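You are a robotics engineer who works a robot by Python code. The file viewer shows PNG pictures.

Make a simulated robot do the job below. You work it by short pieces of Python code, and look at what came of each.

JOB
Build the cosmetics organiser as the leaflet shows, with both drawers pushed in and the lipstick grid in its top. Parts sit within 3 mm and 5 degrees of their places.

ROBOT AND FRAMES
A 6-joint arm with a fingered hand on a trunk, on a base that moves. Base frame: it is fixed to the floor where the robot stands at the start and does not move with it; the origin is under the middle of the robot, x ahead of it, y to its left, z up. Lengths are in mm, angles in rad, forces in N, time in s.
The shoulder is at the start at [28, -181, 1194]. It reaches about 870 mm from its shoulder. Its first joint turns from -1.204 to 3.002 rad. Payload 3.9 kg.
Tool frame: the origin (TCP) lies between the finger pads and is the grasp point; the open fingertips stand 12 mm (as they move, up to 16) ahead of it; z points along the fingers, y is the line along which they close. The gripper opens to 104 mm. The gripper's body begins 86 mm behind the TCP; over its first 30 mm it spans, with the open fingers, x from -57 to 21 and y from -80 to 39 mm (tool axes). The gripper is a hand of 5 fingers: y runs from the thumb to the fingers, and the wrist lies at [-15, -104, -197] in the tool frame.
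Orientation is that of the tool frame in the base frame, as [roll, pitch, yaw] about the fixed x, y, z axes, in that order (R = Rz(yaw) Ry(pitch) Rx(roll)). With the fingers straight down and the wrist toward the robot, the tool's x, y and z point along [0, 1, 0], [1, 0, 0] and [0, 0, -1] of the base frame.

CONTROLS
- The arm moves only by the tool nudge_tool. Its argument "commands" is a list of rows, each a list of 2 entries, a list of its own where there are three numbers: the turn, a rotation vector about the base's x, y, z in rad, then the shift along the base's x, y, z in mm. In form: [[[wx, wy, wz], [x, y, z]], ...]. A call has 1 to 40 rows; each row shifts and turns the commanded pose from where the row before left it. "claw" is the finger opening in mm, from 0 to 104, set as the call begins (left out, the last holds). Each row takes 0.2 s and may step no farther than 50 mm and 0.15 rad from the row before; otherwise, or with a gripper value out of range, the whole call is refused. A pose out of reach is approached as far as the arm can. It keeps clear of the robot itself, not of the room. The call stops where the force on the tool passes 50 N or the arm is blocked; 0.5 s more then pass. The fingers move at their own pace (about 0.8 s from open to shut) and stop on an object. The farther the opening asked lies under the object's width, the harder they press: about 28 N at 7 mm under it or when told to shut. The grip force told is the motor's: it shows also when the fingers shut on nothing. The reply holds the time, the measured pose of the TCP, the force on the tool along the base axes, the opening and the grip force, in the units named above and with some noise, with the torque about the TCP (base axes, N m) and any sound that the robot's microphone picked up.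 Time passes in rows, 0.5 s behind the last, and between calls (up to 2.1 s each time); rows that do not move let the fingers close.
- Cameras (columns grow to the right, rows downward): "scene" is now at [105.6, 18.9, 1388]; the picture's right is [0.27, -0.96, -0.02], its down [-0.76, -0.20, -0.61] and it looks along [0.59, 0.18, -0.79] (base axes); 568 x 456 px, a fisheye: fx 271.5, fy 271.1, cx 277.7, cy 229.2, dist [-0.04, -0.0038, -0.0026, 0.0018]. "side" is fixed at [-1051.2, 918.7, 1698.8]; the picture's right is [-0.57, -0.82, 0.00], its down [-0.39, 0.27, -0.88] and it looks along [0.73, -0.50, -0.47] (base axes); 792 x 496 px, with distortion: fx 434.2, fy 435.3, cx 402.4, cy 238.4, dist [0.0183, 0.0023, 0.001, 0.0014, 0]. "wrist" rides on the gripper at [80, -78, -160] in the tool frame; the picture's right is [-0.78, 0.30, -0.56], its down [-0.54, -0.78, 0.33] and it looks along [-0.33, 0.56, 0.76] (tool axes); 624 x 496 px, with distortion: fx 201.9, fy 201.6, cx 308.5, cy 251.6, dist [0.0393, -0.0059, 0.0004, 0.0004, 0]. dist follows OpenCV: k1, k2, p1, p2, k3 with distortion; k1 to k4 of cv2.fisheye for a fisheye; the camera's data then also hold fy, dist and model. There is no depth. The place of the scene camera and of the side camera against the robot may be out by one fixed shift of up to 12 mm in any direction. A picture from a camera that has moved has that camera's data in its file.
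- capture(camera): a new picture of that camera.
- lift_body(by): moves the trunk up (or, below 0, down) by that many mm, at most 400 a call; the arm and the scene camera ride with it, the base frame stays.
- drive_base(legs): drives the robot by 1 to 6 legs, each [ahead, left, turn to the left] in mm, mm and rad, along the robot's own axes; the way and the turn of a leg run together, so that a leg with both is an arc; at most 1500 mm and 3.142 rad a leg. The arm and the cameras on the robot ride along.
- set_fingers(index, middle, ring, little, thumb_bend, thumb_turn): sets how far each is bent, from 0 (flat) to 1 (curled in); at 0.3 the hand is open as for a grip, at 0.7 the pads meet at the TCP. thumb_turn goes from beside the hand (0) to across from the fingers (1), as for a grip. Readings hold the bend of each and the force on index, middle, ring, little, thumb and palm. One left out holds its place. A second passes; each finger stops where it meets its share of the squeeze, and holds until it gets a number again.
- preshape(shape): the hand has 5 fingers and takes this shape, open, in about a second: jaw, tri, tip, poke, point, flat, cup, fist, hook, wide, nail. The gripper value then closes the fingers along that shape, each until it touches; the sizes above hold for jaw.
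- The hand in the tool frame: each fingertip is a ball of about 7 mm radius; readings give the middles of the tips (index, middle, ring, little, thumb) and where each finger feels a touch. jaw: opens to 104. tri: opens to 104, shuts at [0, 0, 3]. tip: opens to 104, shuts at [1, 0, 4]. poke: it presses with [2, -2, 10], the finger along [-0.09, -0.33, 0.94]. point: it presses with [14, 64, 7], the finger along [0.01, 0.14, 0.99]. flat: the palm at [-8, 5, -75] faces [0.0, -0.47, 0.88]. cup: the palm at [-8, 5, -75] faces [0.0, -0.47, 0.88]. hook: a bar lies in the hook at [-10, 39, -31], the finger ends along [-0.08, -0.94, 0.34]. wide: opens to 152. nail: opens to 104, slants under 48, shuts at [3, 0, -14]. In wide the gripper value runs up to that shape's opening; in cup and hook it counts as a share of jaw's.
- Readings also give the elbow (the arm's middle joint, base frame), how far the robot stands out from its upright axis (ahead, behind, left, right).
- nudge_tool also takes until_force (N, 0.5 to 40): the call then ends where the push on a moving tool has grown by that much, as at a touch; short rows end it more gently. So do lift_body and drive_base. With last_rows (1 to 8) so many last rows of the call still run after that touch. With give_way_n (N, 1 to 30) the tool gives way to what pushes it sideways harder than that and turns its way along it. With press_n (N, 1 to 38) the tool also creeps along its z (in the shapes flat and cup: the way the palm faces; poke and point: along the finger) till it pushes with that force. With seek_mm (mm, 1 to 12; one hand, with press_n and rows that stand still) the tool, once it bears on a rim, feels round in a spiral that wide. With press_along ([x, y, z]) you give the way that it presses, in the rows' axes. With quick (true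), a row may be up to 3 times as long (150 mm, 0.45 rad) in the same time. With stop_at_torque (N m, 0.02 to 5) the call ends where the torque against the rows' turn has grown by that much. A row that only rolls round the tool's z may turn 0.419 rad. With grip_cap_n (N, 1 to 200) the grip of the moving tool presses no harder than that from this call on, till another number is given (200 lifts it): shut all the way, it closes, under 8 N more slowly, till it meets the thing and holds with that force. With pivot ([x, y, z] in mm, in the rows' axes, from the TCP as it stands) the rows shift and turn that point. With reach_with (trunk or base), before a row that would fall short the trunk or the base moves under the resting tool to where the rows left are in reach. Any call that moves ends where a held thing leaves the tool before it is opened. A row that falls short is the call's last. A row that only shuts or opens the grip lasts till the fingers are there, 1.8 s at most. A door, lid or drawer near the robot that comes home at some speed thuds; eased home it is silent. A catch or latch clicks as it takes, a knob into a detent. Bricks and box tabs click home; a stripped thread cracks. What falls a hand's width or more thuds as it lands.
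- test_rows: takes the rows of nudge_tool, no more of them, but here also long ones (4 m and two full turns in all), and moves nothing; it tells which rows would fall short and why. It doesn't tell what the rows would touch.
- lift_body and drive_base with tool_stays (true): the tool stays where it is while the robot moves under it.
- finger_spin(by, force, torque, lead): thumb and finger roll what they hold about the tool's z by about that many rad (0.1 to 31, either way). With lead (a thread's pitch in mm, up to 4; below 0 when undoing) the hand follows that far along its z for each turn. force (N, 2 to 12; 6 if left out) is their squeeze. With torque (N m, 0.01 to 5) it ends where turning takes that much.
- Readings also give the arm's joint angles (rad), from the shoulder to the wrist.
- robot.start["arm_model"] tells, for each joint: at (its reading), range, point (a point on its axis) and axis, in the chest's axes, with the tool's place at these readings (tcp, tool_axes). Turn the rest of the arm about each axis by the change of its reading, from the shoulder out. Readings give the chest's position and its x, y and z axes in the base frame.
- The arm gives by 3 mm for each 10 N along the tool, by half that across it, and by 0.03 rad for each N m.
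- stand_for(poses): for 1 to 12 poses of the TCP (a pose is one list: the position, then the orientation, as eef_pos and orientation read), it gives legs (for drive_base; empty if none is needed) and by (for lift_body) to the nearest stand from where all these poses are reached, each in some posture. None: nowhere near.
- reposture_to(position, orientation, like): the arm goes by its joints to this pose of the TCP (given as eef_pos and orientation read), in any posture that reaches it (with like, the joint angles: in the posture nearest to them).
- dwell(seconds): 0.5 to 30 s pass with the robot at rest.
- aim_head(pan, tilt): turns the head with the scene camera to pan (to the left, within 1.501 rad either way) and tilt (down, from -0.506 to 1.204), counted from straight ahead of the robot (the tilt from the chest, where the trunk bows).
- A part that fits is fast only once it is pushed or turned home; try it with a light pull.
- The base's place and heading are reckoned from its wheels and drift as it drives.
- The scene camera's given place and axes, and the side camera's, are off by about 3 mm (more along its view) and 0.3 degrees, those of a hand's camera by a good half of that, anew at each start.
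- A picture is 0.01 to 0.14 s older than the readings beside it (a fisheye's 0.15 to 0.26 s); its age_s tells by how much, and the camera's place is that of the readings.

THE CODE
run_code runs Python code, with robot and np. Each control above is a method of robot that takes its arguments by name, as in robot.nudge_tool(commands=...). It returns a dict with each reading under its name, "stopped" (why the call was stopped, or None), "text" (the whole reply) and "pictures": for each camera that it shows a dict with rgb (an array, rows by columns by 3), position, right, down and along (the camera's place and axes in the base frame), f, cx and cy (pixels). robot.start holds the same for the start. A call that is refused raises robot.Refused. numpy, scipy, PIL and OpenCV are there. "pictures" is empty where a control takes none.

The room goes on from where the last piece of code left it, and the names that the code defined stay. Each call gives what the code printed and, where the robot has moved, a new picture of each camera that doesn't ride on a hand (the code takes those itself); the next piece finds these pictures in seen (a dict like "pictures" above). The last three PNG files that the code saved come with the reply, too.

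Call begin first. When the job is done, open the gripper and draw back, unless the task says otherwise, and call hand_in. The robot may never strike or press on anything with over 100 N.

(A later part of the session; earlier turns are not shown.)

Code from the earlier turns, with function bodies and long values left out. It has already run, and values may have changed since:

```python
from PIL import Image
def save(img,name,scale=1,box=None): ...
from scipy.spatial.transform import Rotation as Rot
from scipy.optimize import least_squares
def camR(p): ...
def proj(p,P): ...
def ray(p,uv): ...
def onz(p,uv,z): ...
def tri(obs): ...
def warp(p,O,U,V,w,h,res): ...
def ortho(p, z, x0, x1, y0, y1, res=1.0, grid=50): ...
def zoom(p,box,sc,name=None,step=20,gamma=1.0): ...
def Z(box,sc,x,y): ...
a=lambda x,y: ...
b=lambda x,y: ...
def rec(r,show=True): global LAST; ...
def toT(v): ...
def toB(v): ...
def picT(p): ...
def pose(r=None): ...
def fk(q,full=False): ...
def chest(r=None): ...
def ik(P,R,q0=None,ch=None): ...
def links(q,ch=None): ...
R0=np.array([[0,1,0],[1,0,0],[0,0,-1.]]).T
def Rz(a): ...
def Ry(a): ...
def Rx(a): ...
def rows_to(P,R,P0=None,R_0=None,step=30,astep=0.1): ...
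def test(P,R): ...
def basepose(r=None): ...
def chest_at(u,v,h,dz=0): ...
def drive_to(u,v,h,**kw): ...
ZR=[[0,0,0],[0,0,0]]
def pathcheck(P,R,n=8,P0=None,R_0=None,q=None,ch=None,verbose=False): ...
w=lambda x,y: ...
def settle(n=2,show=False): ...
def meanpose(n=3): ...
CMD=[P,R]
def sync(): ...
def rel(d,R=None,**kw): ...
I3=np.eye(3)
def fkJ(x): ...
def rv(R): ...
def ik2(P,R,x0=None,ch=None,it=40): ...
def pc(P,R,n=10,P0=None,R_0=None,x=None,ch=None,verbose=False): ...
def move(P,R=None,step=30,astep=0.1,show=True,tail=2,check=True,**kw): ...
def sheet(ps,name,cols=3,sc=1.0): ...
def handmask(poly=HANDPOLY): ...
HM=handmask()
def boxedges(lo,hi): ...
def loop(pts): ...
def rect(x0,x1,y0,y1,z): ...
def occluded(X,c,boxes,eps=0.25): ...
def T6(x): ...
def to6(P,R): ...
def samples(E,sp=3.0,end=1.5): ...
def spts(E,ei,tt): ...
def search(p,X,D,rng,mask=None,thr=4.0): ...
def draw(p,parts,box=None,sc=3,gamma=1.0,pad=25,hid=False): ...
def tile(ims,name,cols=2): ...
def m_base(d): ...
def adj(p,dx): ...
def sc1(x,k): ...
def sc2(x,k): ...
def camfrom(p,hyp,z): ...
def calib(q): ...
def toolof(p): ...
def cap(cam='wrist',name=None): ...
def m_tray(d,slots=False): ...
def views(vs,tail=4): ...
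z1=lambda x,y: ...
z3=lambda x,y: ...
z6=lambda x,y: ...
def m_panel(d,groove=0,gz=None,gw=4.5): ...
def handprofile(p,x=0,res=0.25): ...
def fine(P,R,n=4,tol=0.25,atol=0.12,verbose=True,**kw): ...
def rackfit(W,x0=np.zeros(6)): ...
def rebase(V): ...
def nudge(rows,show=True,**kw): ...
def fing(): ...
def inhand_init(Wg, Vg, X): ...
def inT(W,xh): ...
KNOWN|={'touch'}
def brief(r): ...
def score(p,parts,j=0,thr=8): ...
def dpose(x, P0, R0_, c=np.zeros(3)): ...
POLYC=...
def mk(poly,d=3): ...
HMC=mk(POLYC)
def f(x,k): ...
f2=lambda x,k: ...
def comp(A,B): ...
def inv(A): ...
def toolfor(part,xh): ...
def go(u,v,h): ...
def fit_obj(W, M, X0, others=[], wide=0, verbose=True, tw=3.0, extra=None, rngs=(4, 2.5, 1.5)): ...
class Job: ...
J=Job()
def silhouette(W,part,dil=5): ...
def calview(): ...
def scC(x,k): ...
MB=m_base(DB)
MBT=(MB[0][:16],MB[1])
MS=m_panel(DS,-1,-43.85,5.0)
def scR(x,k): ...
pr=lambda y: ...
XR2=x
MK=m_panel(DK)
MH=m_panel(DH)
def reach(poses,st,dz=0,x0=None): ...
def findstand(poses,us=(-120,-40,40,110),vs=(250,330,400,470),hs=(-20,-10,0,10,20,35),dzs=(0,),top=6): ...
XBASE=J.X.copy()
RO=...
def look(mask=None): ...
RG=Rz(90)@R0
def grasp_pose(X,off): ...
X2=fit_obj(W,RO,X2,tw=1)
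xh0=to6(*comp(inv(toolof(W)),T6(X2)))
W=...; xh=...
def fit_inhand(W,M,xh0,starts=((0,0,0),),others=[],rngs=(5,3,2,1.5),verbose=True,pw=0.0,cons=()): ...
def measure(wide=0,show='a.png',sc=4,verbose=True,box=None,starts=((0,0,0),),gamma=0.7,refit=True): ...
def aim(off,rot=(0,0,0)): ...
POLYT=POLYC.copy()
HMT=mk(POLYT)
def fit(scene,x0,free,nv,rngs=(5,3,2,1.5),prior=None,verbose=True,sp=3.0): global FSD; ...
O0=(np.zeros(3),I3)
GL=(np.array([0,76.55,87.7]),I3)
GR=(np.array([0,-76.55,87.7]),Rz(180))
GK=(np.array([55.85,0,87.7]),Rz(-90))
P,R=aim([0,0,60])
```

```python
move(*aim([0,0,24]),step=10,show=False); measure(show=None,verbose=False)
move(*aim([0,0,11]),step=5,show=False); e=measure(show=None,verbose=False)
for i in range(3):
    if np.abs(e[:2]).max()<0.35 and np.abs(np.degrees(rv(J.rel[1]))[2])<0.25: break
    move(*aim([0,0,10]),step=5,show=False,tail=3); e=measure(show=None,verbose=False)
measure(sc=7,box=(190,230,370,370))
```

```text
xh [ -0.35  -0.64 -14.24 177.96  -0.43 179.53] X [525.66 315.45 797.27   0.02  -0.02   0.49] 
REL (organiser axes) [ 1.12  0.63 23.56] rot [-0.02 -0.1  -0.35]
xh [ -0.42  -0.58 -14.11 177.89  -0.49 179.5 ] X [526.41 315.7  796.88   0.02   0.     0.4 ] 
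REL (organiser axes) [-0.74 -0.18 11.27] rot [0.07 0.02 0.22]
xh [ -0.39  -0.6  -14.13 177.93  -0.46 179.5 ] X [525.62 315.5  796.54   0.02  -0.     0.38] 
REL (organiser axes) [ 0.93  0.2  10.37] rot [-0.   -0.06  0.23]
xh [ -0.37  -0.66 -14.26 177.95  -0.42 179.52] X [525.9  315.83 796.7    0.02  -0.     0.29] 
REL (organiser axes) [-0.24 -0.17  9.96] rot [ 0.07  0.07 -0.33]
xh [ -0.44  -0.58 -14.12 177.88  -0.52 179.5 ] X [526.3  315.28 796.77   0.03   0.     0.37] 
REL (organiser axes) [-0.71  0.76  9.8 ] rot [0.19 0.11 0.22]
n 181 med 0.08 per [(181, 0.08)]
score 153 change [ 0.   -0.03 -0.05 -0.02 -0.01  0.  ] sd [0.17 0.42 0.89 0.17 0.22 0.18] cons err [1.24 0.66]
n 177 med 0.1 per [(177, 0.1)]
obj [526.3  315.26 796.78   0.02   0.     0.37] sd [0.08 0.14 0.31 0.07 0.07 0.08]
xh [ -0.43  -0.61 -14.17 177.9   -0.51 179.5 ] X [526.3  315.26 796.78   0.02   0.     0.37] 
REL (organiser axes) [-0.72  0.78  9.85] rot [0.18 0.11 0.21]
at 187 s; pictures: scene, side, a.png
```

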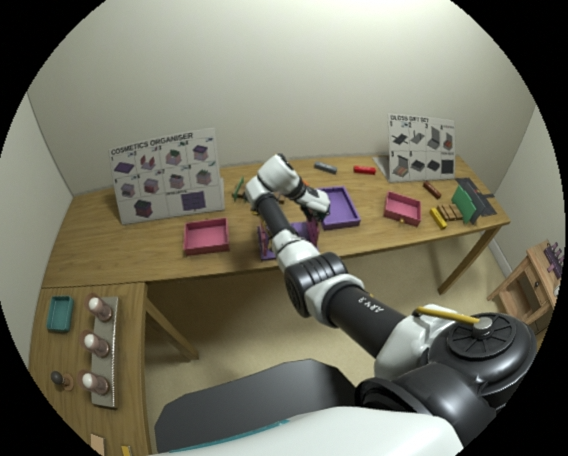

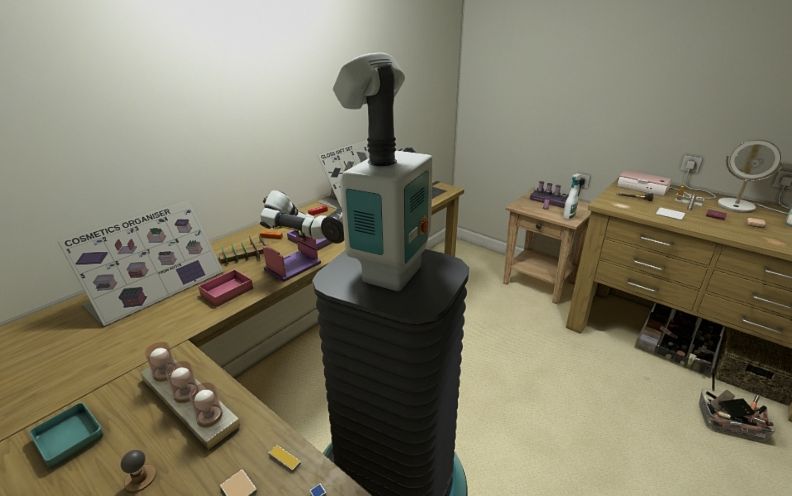

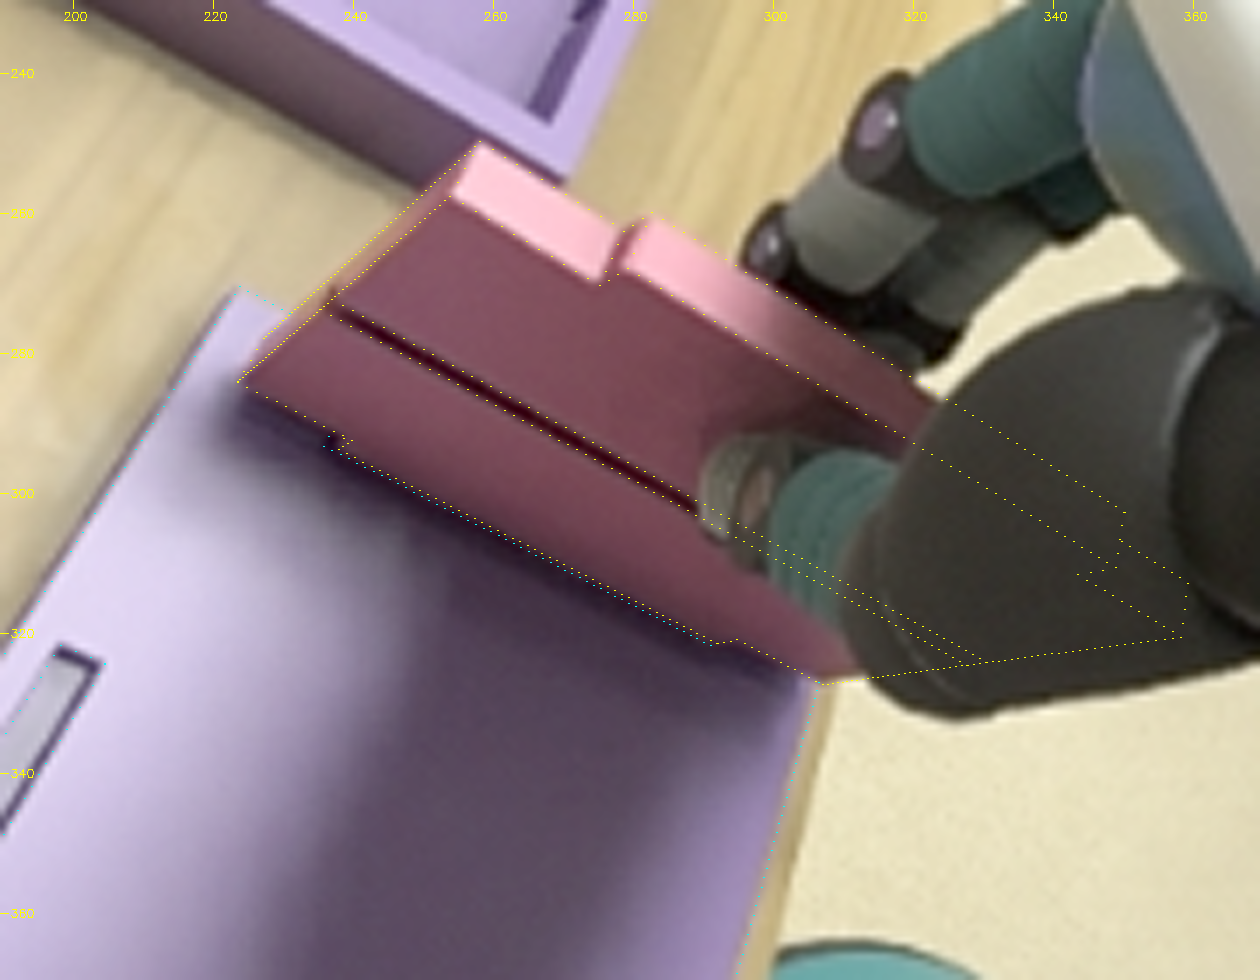

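```python
def nudge(rows,show=True,**kw):
    r=rec(robot.nudge_tool(commands=rows,**kw),show)
    P0_,R0__=CMD[0].copy(),CMD[1].copy(); P=P0_.copy(); R=R0__.copy(); way=[(P,R)]
    for w_,d_ in rows:
        P=P+toT(d_); R=Rot.from_rotvec(toT(w_)).as_matrix()@R; way.append((P,R))
    extra=[l for l in r['text'].split('\n') if l.split(':')[0] not in KNOWN and not l.startswith('stopped')]
    if extra: print('   !!',extra)
    r['extra']=extra
    if any('out of reach' in e for e in extra): r['stopped']=r['stopped'] or 'short'
    if r['stopped'] and "now lies on the row's line" in r['stopped'] and not any(k in kw for k in('press_n','give_way_n','last_rows')):
        k=int(r['stopped'].split('row ')[1].split(':')[0]); d=way[-1][0]-P0_; L=np.linalg.norm(d)
        t=np.clip((pose()[0]-P0_)@d/max(L*L,1e-9),0,1); CMD[0]=P0_+t*d; CMD[1]=way[min(k,len(way)-1)][1]
    elif r['stopped'] or any(k in kw for k in('press_n','give_way_n')): CMD[0],CMD[1]=pose()
    else: CMD[0]=P; CMD[1]=R
    return r
def brief(r):
    P,R=pose(r); e=Rot.from_matrix(R@R0.T).as_euler('xyz',degrees=True)
    print('t',r.get('clock'),'P',P.round(1),'rpy',e.round(1),'F',toT(r['force']).round(1),'M',toT(r['moment']).round(2),'gap',r['finger_gap'],'gf',r['grasp_force'],'stop',(r['stopped'] or '')[:70])
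def force(n=4): return toT(settle(n)['force'])
J.X=np.array([526.0,315.55,796.8,0,0,0.38])
move(*aim([0,0,8.5]),show=False,tail=0)
r=rel([0,0,-10],step=1,until_force=4,tail=0)
print(force()); measure(sc=7,box=(190,230,370,370),verbose=False)
```

```text
t 190.3 P [528.9 237.4 871.6] rpy [ -0.2  -2.4 -89.9] F [-0.2 -0.3  0.2] M [ 0.05 -0.04  0.01] gap 2.6 gf 28.6 stop stopped in row 10: the force on the tool changed by as much as was ask
[-0.43  1.38  0.3 ]
xh [  -0.71   -0.64  -14.44  177.47   -0.17 -179.76] X [525.97 315.91 797.12   0.02  -0.     0.29] 
REL (organiser axes) [ 0.   -0.08  1.21] rot [ 0.07 -0.15 -0.48]
at 191 s; pictures: scene, side, a.png
```

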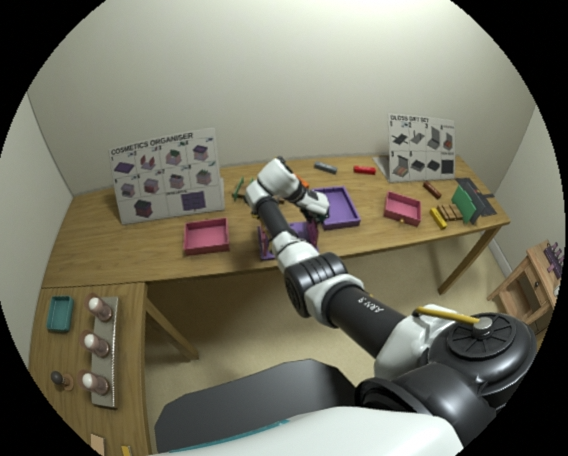

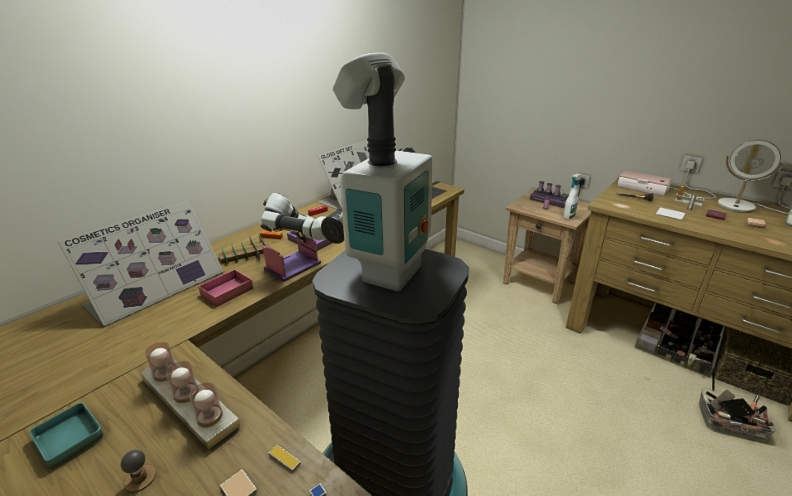

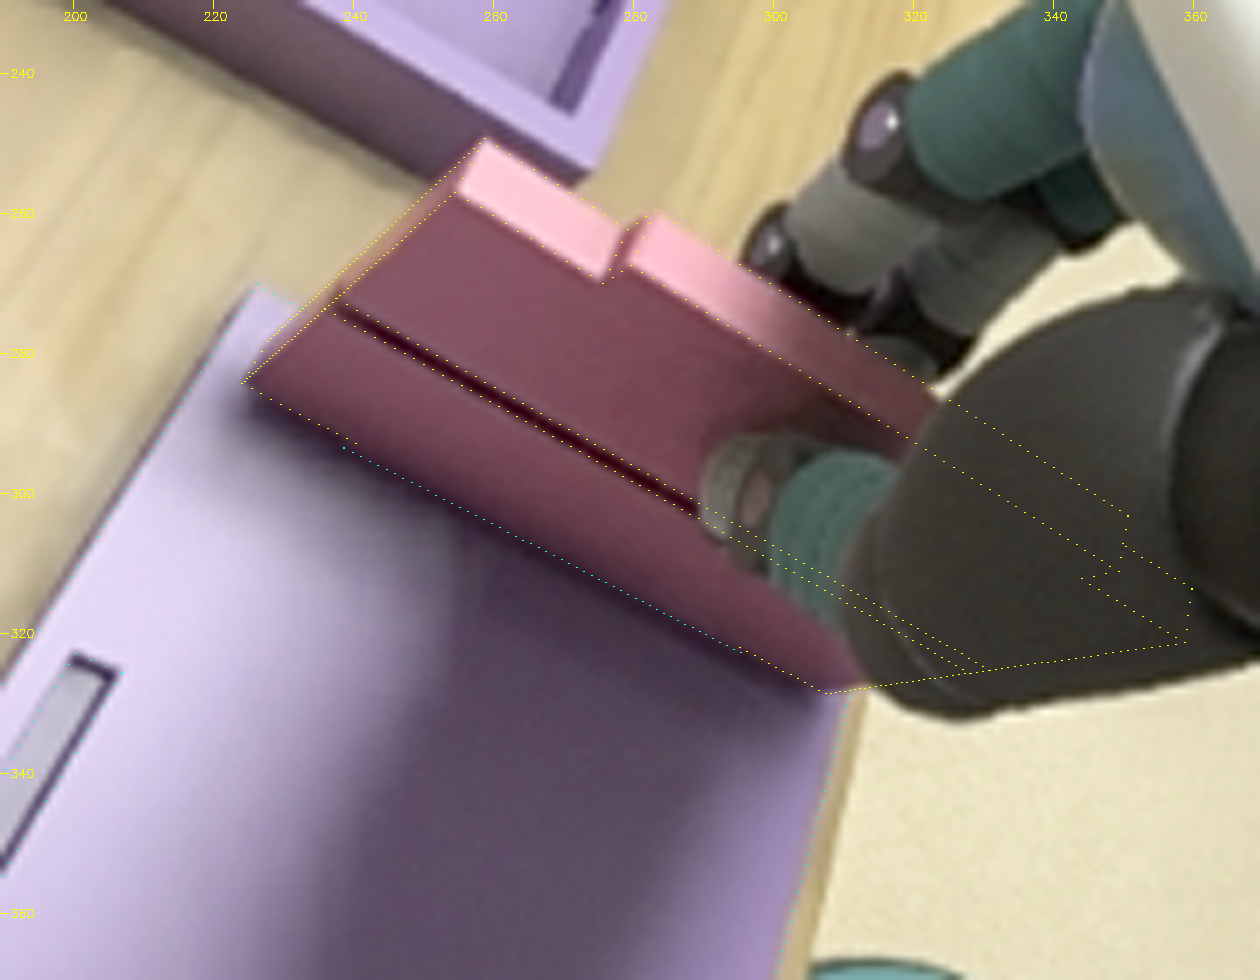

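```python
def seat(fz=4,n=10,d=(0,0,-1)):
    d=np.array(d,float); F0=None
    for i in range(n):
        r=rel(d,step=0.5,until_force=8,tail=0,show=False); F=force(); print(CMD[0].round(1),bool(r['stopped']),F.round(1),toT(LAST['moment']).round(2))
        if -F@d/np.linalg.norm(d)>fz: return True
    return False
seat()
measure(sc=7,box=(190,230,370,370),verbose=False)
```

```text
[526.8 237.9 870.6] False [2.1 1.1 2.5] [ 0.01 -0.02  0.02]
[526.8 237.9 869.6] False [0.2 0.7 4.5] [-0.01  0.02  0.01]
xh [  -0.97   -0.2   -14.25  176.81   -0.23 -179.82] X [525.64 316.43 795.37   0.02  -0.     0.38] 
REL (organiser axes) [0.04 0.   0.79] rot [ 0.71 -0.19 -0.45]
at 195 s; pictures: scene, side, a.png
```

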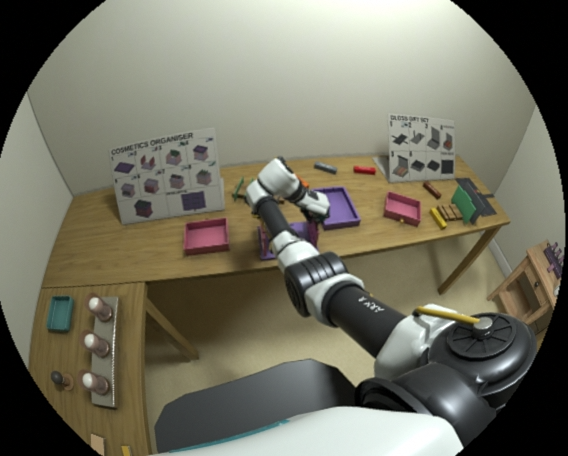

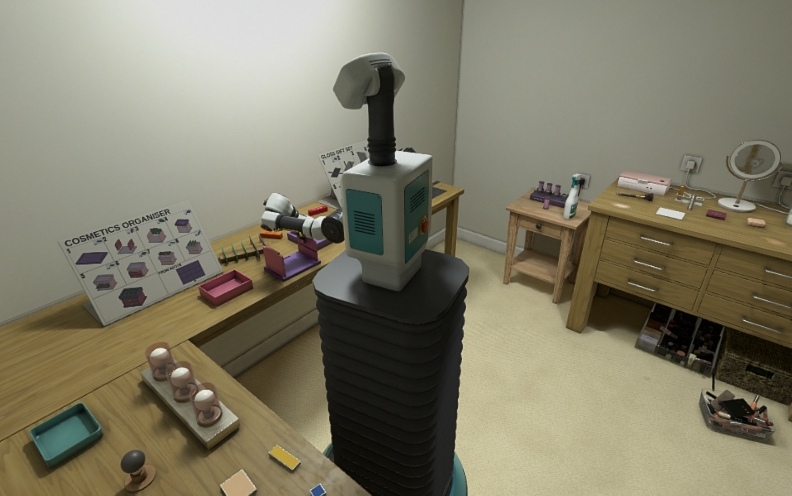

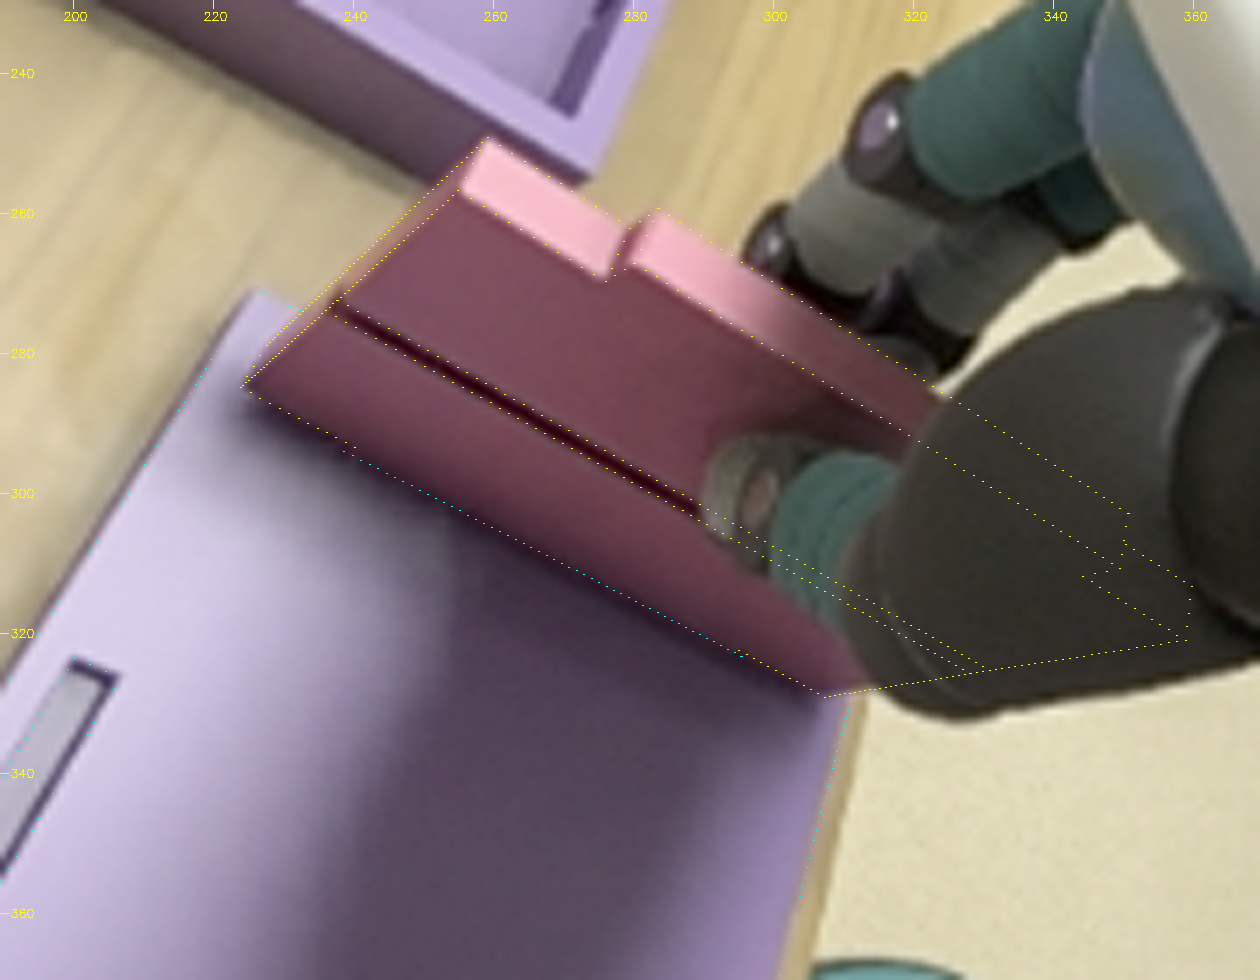

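```python
rel([0,0,1.2],show=False)
nudge([ZR]*2,claw=9,show=False); nudge([ZR]*3,claw=28); fing()
rel([0,0,50],step=8,until_force=4)
V1=look()
move([540,260,950],Rz(-45)@R0,show=False); V2=look()
move([560,240,940],Rz(0)@R0,show=False); V3=look()
move([540,260,940],Rz(30)@R0,show=False); V4=look()
def check(Vs,X0,parts,free=(0,1,3,5),name='a.png',sc=3,base=True,rngs=(3,2,1.5)):
    n=len(parts); nv=len(Vs)
    def f(x,k):
        B=T6(x); return adj(Vs[k],x[6+6*n+6*k:12+6*n+6*k]),[(*(MBT if base else ([],MB[1])),*B)]+[(*m,*comp(B,dpose(x[6+6*i:12+6*i],*g,c=g[0]+g[1]@ref))) for i,(m,g,ref) in enumerate(parts)]
    x=np.r_[X0,np.zeros(6*n+6*nv)]; c0=6+6*n
    pr=lambda y:np.r_[(y[c0:].reshape(-1,6)*[.5,.5,.5,6,6,6]).ravel(),y[3:5]*8,y[6:c0]*0.1]
    x=fit(f,x,[0,1,2,5]+[c0+6*k+j for k in range(nv) for j in range(3)],nv,rngs=(4,3),prior=pr,verbose=False)
    x=fit(f,x,list(range(6))+[6+6*i+j for i in range(n) for j in free]+list(range(c0,len(x))),nv,rngs=rngs,prior=pr)
    print('X',x[:6]); print(x[6:c0].reshape(-1,6))
    if name: tile([draw(*f(x,k),sc=sc,gamma=.8,pad=8) for k in range(nv)],name,2)
    return x
REFB=np.array([0,0,-87.7])
x=check([V1,V2,V3,V4],J.X,[(MS,GL,REFB),(MS,GR,REFB)],free=(0,1,2,3,5),sc=2.5); XBASE=x[:6].copy()
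```

```text
t 198.7 P [526.6 237.1 871.8] rpy [ -0.2  -2.4 -89.9] F [-0.1 -0.2 -0.8] M [-0.01  0.02  0.  ] gap 29.5 gf 0.0 stop 
tips [[8.9, 20.8, 3.7], [-9.2, 20.4, 3.9], [-24.4, -6.5, -55.0], [-36.8, -7.7, -61.9], [0.4, -22.3, 2.8]] ff [0.0, 0.0, 0.0, 0.0, 0.1, 0.0] bend [0.6, 0.59, 0.95, 0.96, 0.58, 1.0]
t 201.2 P [528.8 238.4 918.1] rpy [ -0.2  -2.4 -89.9] F [ 0.3 -0.6  0.4] M [ 0.01 -0.01 -0.01] gap 29.5 gf 0.1 stop 
n 2506 med 0.16 per [(209, 0.14), (121, 0.13), (169, 0.16), (202, 0.24), (238, 0.3), (200, 0.12), (208, 0.11), (233, 0.16), (227, 0.15), (208, 0.13), (269, 0.14), (222, 0.23)]
X [524.59 316.61 798.47  -0.01   0.06   0.31]
[[-0.2   0.25  0.05  0.04  0.    0.37]
 [-0.17 -0.33  0.11  0.18  0.    0.04]]
at 207 s; pictures: scene, side, a.png
```

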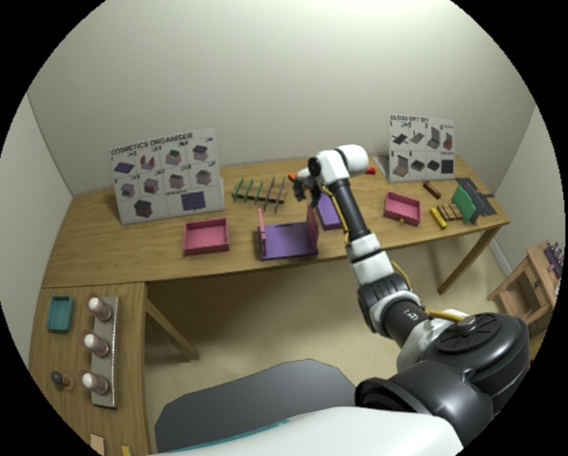

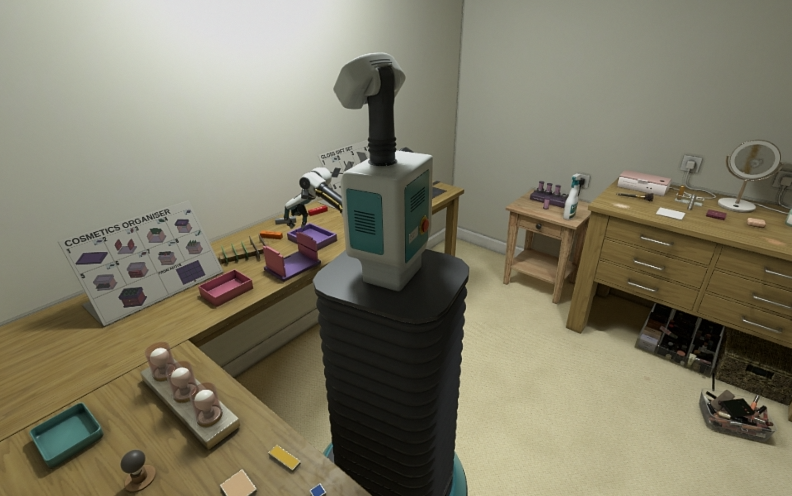

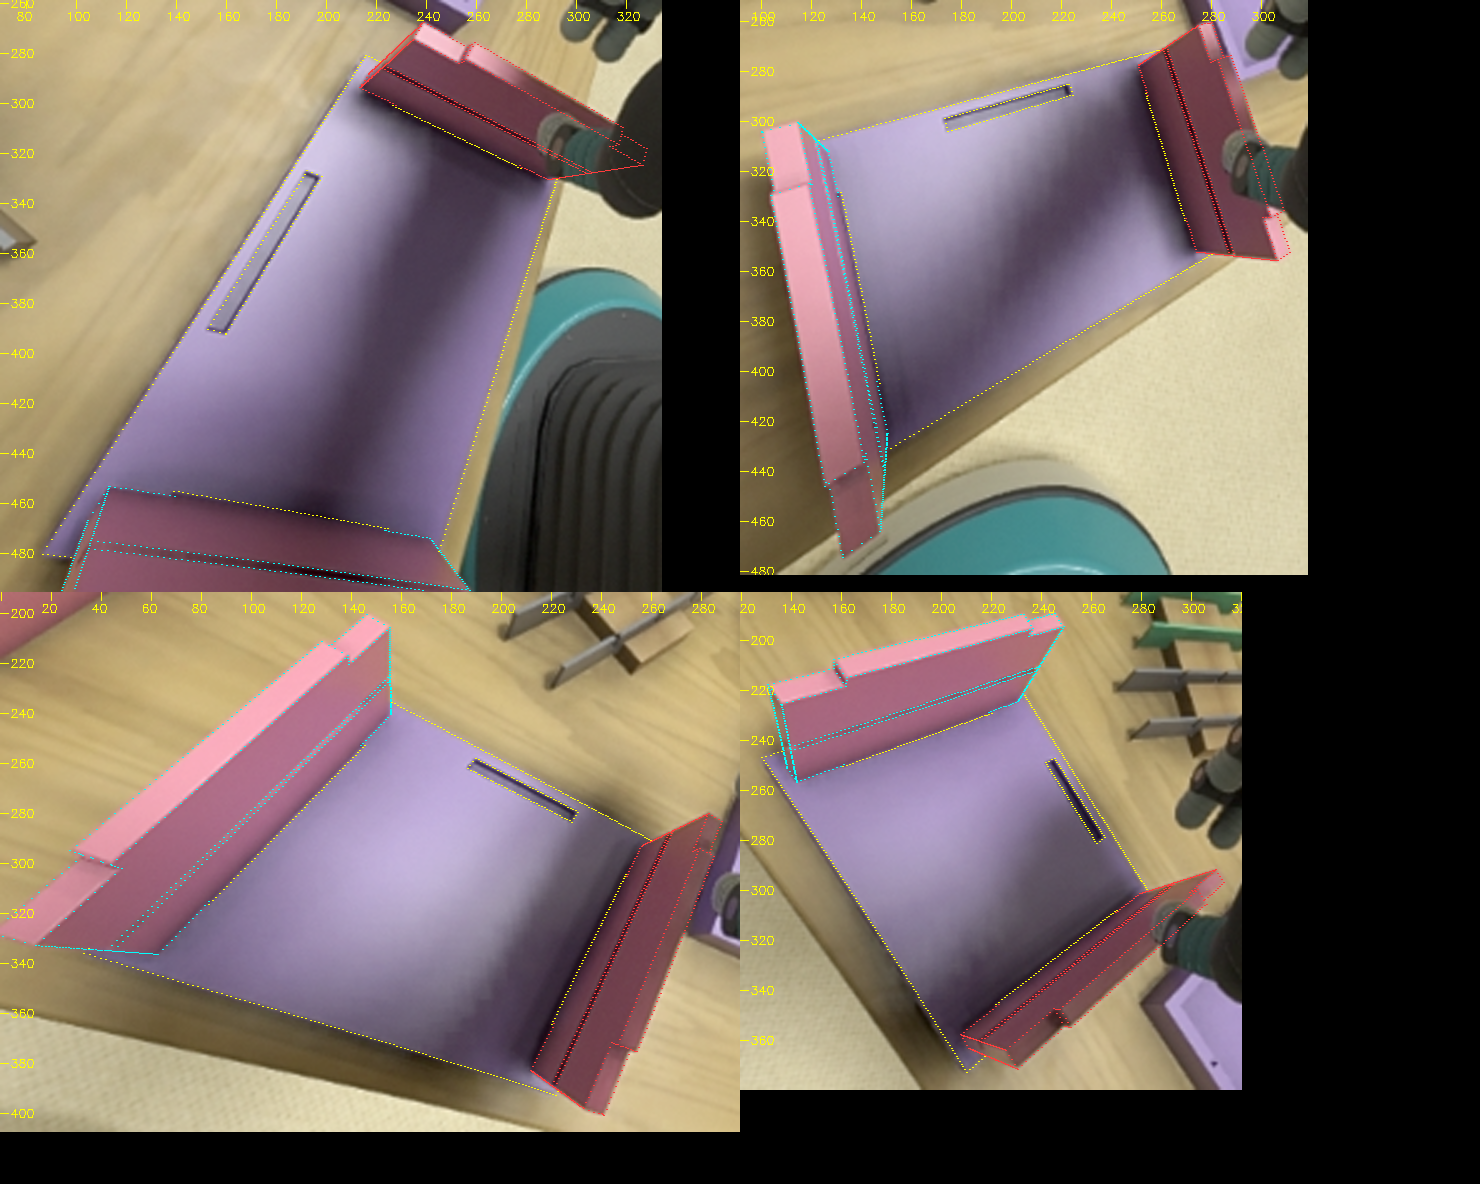

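```python
move([540,240,1000],Rz(75)@R0,show=False)
go(-10,-250,20)
nudge([ZR]*2,claw=20,show=False)
print(pc([565,-444,940],Rz(88)@R0)); move([565,-444,940],Rz(88)@R0)
RO=[(MK,O0),(MH,comp(inv(T6(XR2[12:18])),T6(XR2[18:24])))]
W=look(); X3=fit_obj(W,RO,np.r_[566,-444,884,0,0,-1.5],wide=20,tw=1)
Image.fromarray(draw(W,[(*m,*comp(T6(X3),o)) for m,o in RO],sc=3.5,box=(80,190,420,496))).save('a.png')
```

```text
t 215.3 P [ 632.  -382.   999.2] rpy [ 0.2 -0.1 80.4] F [-0.3 -0.2 -0.5] M [ 0.01 -0.01 -0.01] gap 29.5 gf 0.0 stop 
base [ -16.3 -244.1   20.7]
{'err': 0.0, 'mar': 0.25, 'sv': 83.49, 'ez': 1085.08, 'x': array([ 0.46,  0.71,  1.46,  1.3 , -1.68, -1.11]), 'elbow': array([ 265., -566., 1085.])}
t 218.5 P [ 565.3 -444.   940.5] rpy [-0.2  0.  87.9] F [-0.6  1.  -0.6] M [0.04 0.03 0.01] gap 19.3 gf 0.1 stop 
n 347 med 0.19 per [(158, 0.2), (189, 0.19)]
obj [ 568.21 -445.37  882.31   -0.23   -0.32   -0.94] sd [0.24 0.11 0.63 0.08 0.33 0.08]
at 219 s; pictures: scene, side, a.png
```

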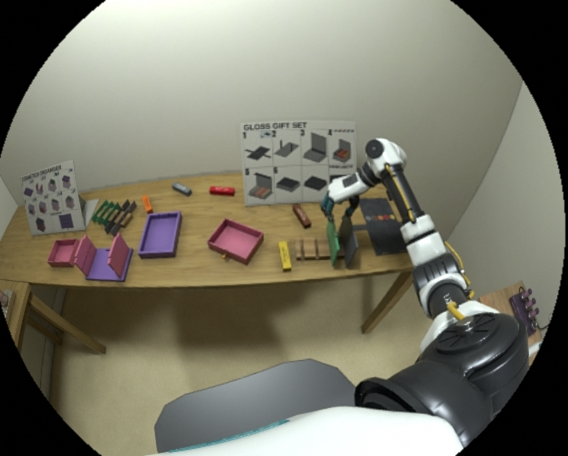

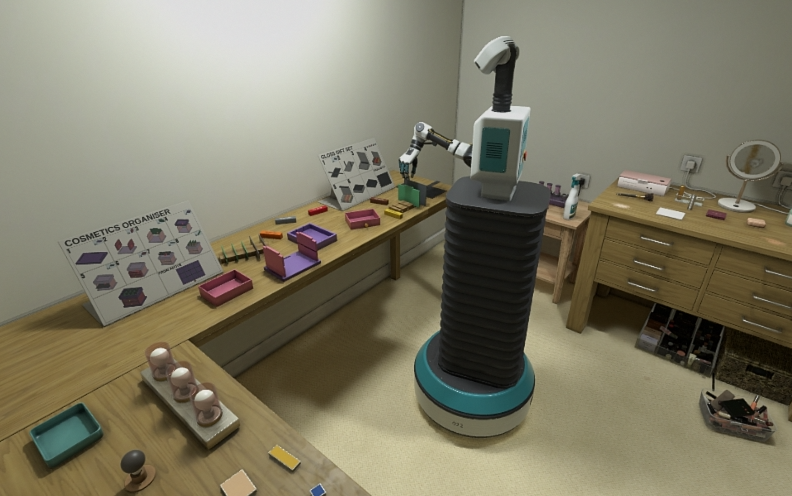

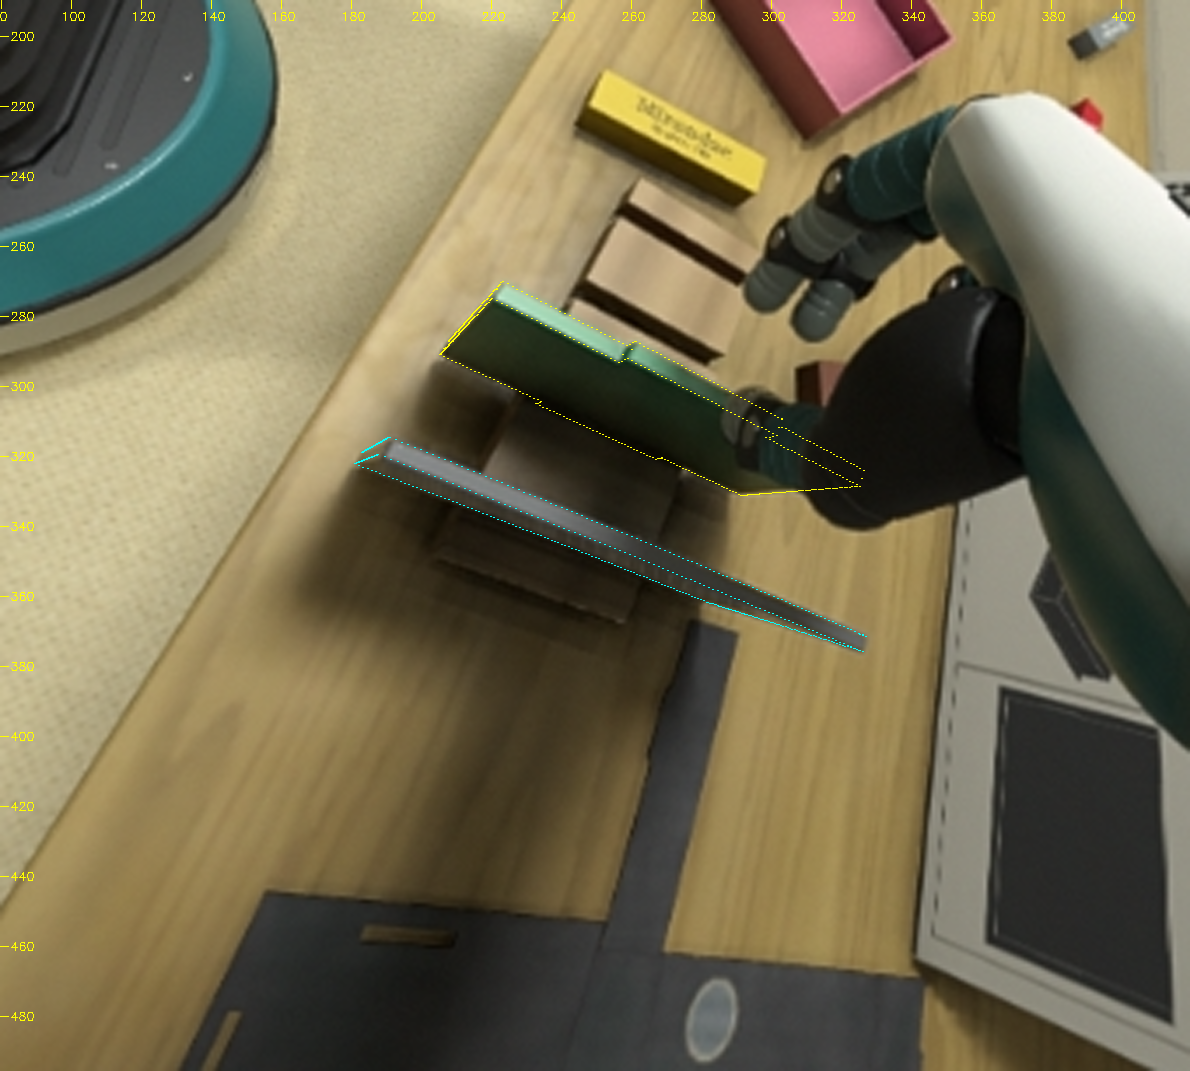

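```python
move(*grasp_pose(X3,[0,0.3,24]),show=False)
W=look(); X3=fit_obj(W,RO,X3,tw=1)
move(*grasp_pose(X3,[0,0.3,15]),show=False,tail=0)
move(*grasp_pose(X3,[0,0.3,-13]),step=5,until_force=3)
W=look(); X3=fit_obj(W,RO,X3,tw=1); xh0=to6(*comp(inv(toolof(W)),T6(X3))); print(xh0)
if not LAST['stopped']:
    nudge([ZR]*5,claw=0); fing(); print(LAST.get('touch'))
    rel([0,0,25],step=5,until_force=8)
    rel([0,0,115],step=20); fing(); print(LAST.get('touch'))
    W=look(HMT)
    J.cons=[((0,0,3),1,0,0.3),((0,0,0),2,xh0[2],0.6)]; J.M=MK
    J.xh=fit_inhand(W,MK,xh0,[(0,0,0),(0,0,-3),(3,0,0),(-3,0,0)],cons=J.cons); print(J.xh)
    Image.fromarray(draw(W,[(*MK,*inT(W,J.xh))],sc=6,gamma=.7)).save('a.png')
```

```text
n 370 med 0.21 per [(159, 0.21), (211, 0.2)]
obj [ 569.22 -444.72  881.76   -0.3    -0.14   -0.88] sd [0.15 0.1  0.48 0.08 0.2  0.07]
t 221.8 P [ 568.4 -443.   869.9] rpy [-0.2 -0.1 88.9] F [-0.8 -0.1 -0.1] M [ 0.01 -0.04 -0.01] gap 19.3 gf 0.0 stop 
n 370 med 0.22 per [(124, 0.3), (246, 0.21)]
obj [ 569.29 -445.23  881.74   -0.26   -0.01   -1.01] sd [0.12 0.1  0.44 0.08 0.13 0.07]
[ -0.15  -0.76 -12.99 179.53  -0.26 179.79]
t 224.1 P [ 568.5 -443.3  869.7] rpy [-0.2 -0.3 88.8] F [0.1 0.7 0.6] M [0.02 0.01 0.02] gap 0.3 gf 27.9 stop 
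tips [[10.1, 5.6, 4.6], [-5.8, 7.7, 2.7], [-25.7, -6.3, -64.9], [-35.7, -6.6, -70.0], [0.9, -8.3, 2.5]] ff [13.0, 12.9, 0.0, 0.1, 25.7, 0.1] bend [0.7, 0.7, 1.0, 1.0, 0.69, 1.0]
[[10.1, 2.3, 3.9], [-6.4, 2.6, 3.1], None, None, [0.6, -4.1, 2.6]]
t 225.7 P [ 568.1 -445.7  892.4] rpy [-0.2 -0.1 88.8] F [-0.2  1.3  0.1] M [ 0.02 -0.01  0.01] gap 0.2 gf 27.9 stop 
t 227.4 P [ 570.2 -443.7 1010. ] rpy [-0.2 -0.1 88.9] F [ 0.6  0.7 -0.9] M [0.   0.01 0.  ] gap 0.1 gf 27.8 stop 
tips [[9.4, 6.9, 3.9], [-8.4, 6.3, 4.4], [-24.8, -4.0, -64.8], [-37.1, -5.0, -70.6], [0.9, -8.3, 3.0]] ff [13.7, 12.2, 0.1, 0.0, 26.0, 0.0] bend [0.7, 0.7, 1.0, 1.0, 0.69, 1.0]
[[10.3, 2.5, 4.6], [-8.0, 2.8, 5.3], None, None, [0.7, -2.8, 3.8]]
n 165 med 0.15 per [(165, 0.15)]
score 118 change [ 1.65 -0.    0.05  1.74  0.86 -0.99] sd [0.18 0.44 0.9  0.17 0.27 0.18] cons err [0.95 0.09]
[  1.3   -0.36 -12.95 177.8   -1.14 178.82]
at 227 s; pictures: scene, side, a.png
```

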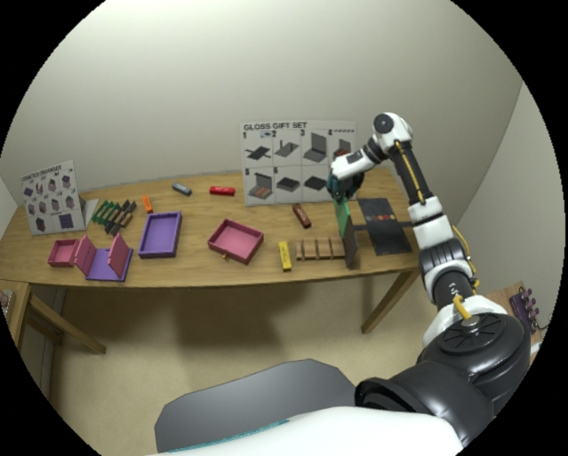

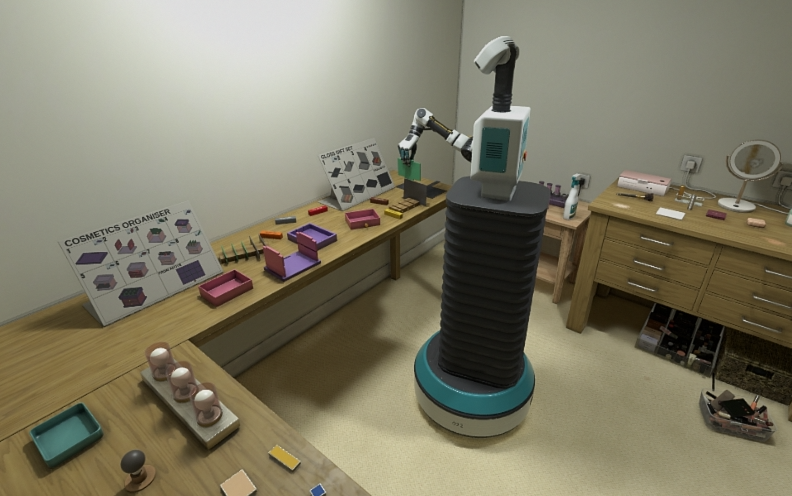

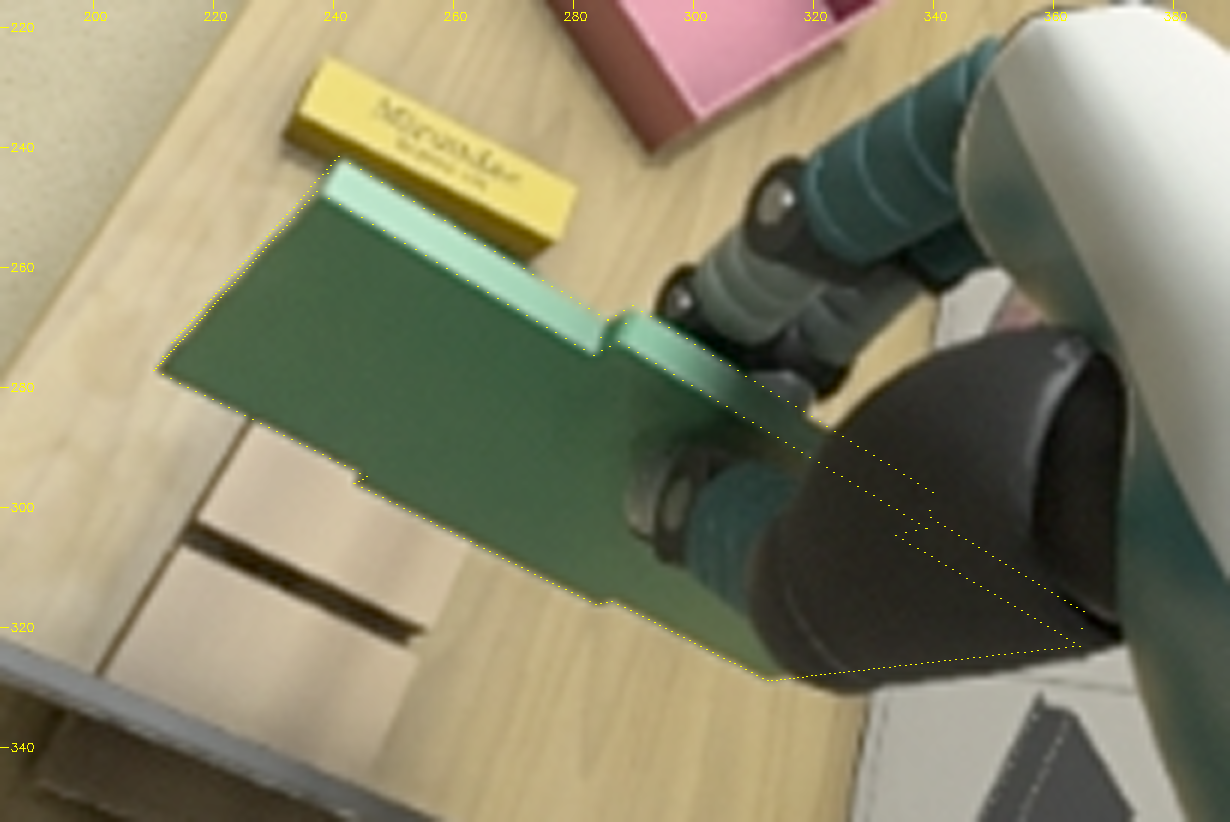

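```python
move([580,-430,1020],Rz(0)@R0,show=False)
go(-50,430,15)
J.X=XBASE.copy(); J.fixed=[(MBT,O0),(MS,GL),(MS,GR)]; J.goal=GK; J.ref=np.array([0,0,-94.6])
P,R=aim([0,0,125]); print(P,pc(P,R)); move(P,R)
measure(wide=22,sc=3.5)
```

```text
t 235.7 P [ 530.7  183.2 1021.1] rpy [ 0.3  0.3 -5.3] F [-0.1  0.5 -1.9] M [ 0.    0.01 -0.03] gap 0.3 gf 28.0 stop 
base [-42.7 423.8  15. ]
[581.5  315.38 998.22] {'err': 0.0, 'mar': 0.33, 'sv': 91.53, 'ez': 1020.32, 'x': array([ 0.56,  0.02,  1.65, -0.17, -1.54,  0.21]), 'elbow': array([ 206.,  298., 1029.])}
t 237.8 P [581.  314.7 998.7] rpy [-1.2 -2.2 -0.9] F [ 0.5 -0.  -0.6] M [ 0.03 -0.04 -0.03] gap 0.6 gf 28.1 stop 
n 156 med 0.11 per [(156, 0.11)]
score 112 change [-2.05  0.25  0.36  1.24 -0.93  0.33] sd [0.17 0.41 0.83 0.16 0.24 0.17] cons err [0.77 0.43]
n 614 med 0.17 per [(249, 0.2), (129, 0.18), (236, 0.14)]
obj [519.49 323.35 799.32   0.09   0.01   1.26] sd [0.09 0.08 0.2  0.05 0.06 0.06]
xh [ -0.54   0.18 -12.57 176.54  -0.23 179.17] X [519.49 323.35 799.32   0.09   0.01   1.26] 
REL (organiser axes) [  3.48 -11.06 123.83] rot [-1.12  1.28 -1.24]
at 238 s; pictures: scene, side, a.png
```

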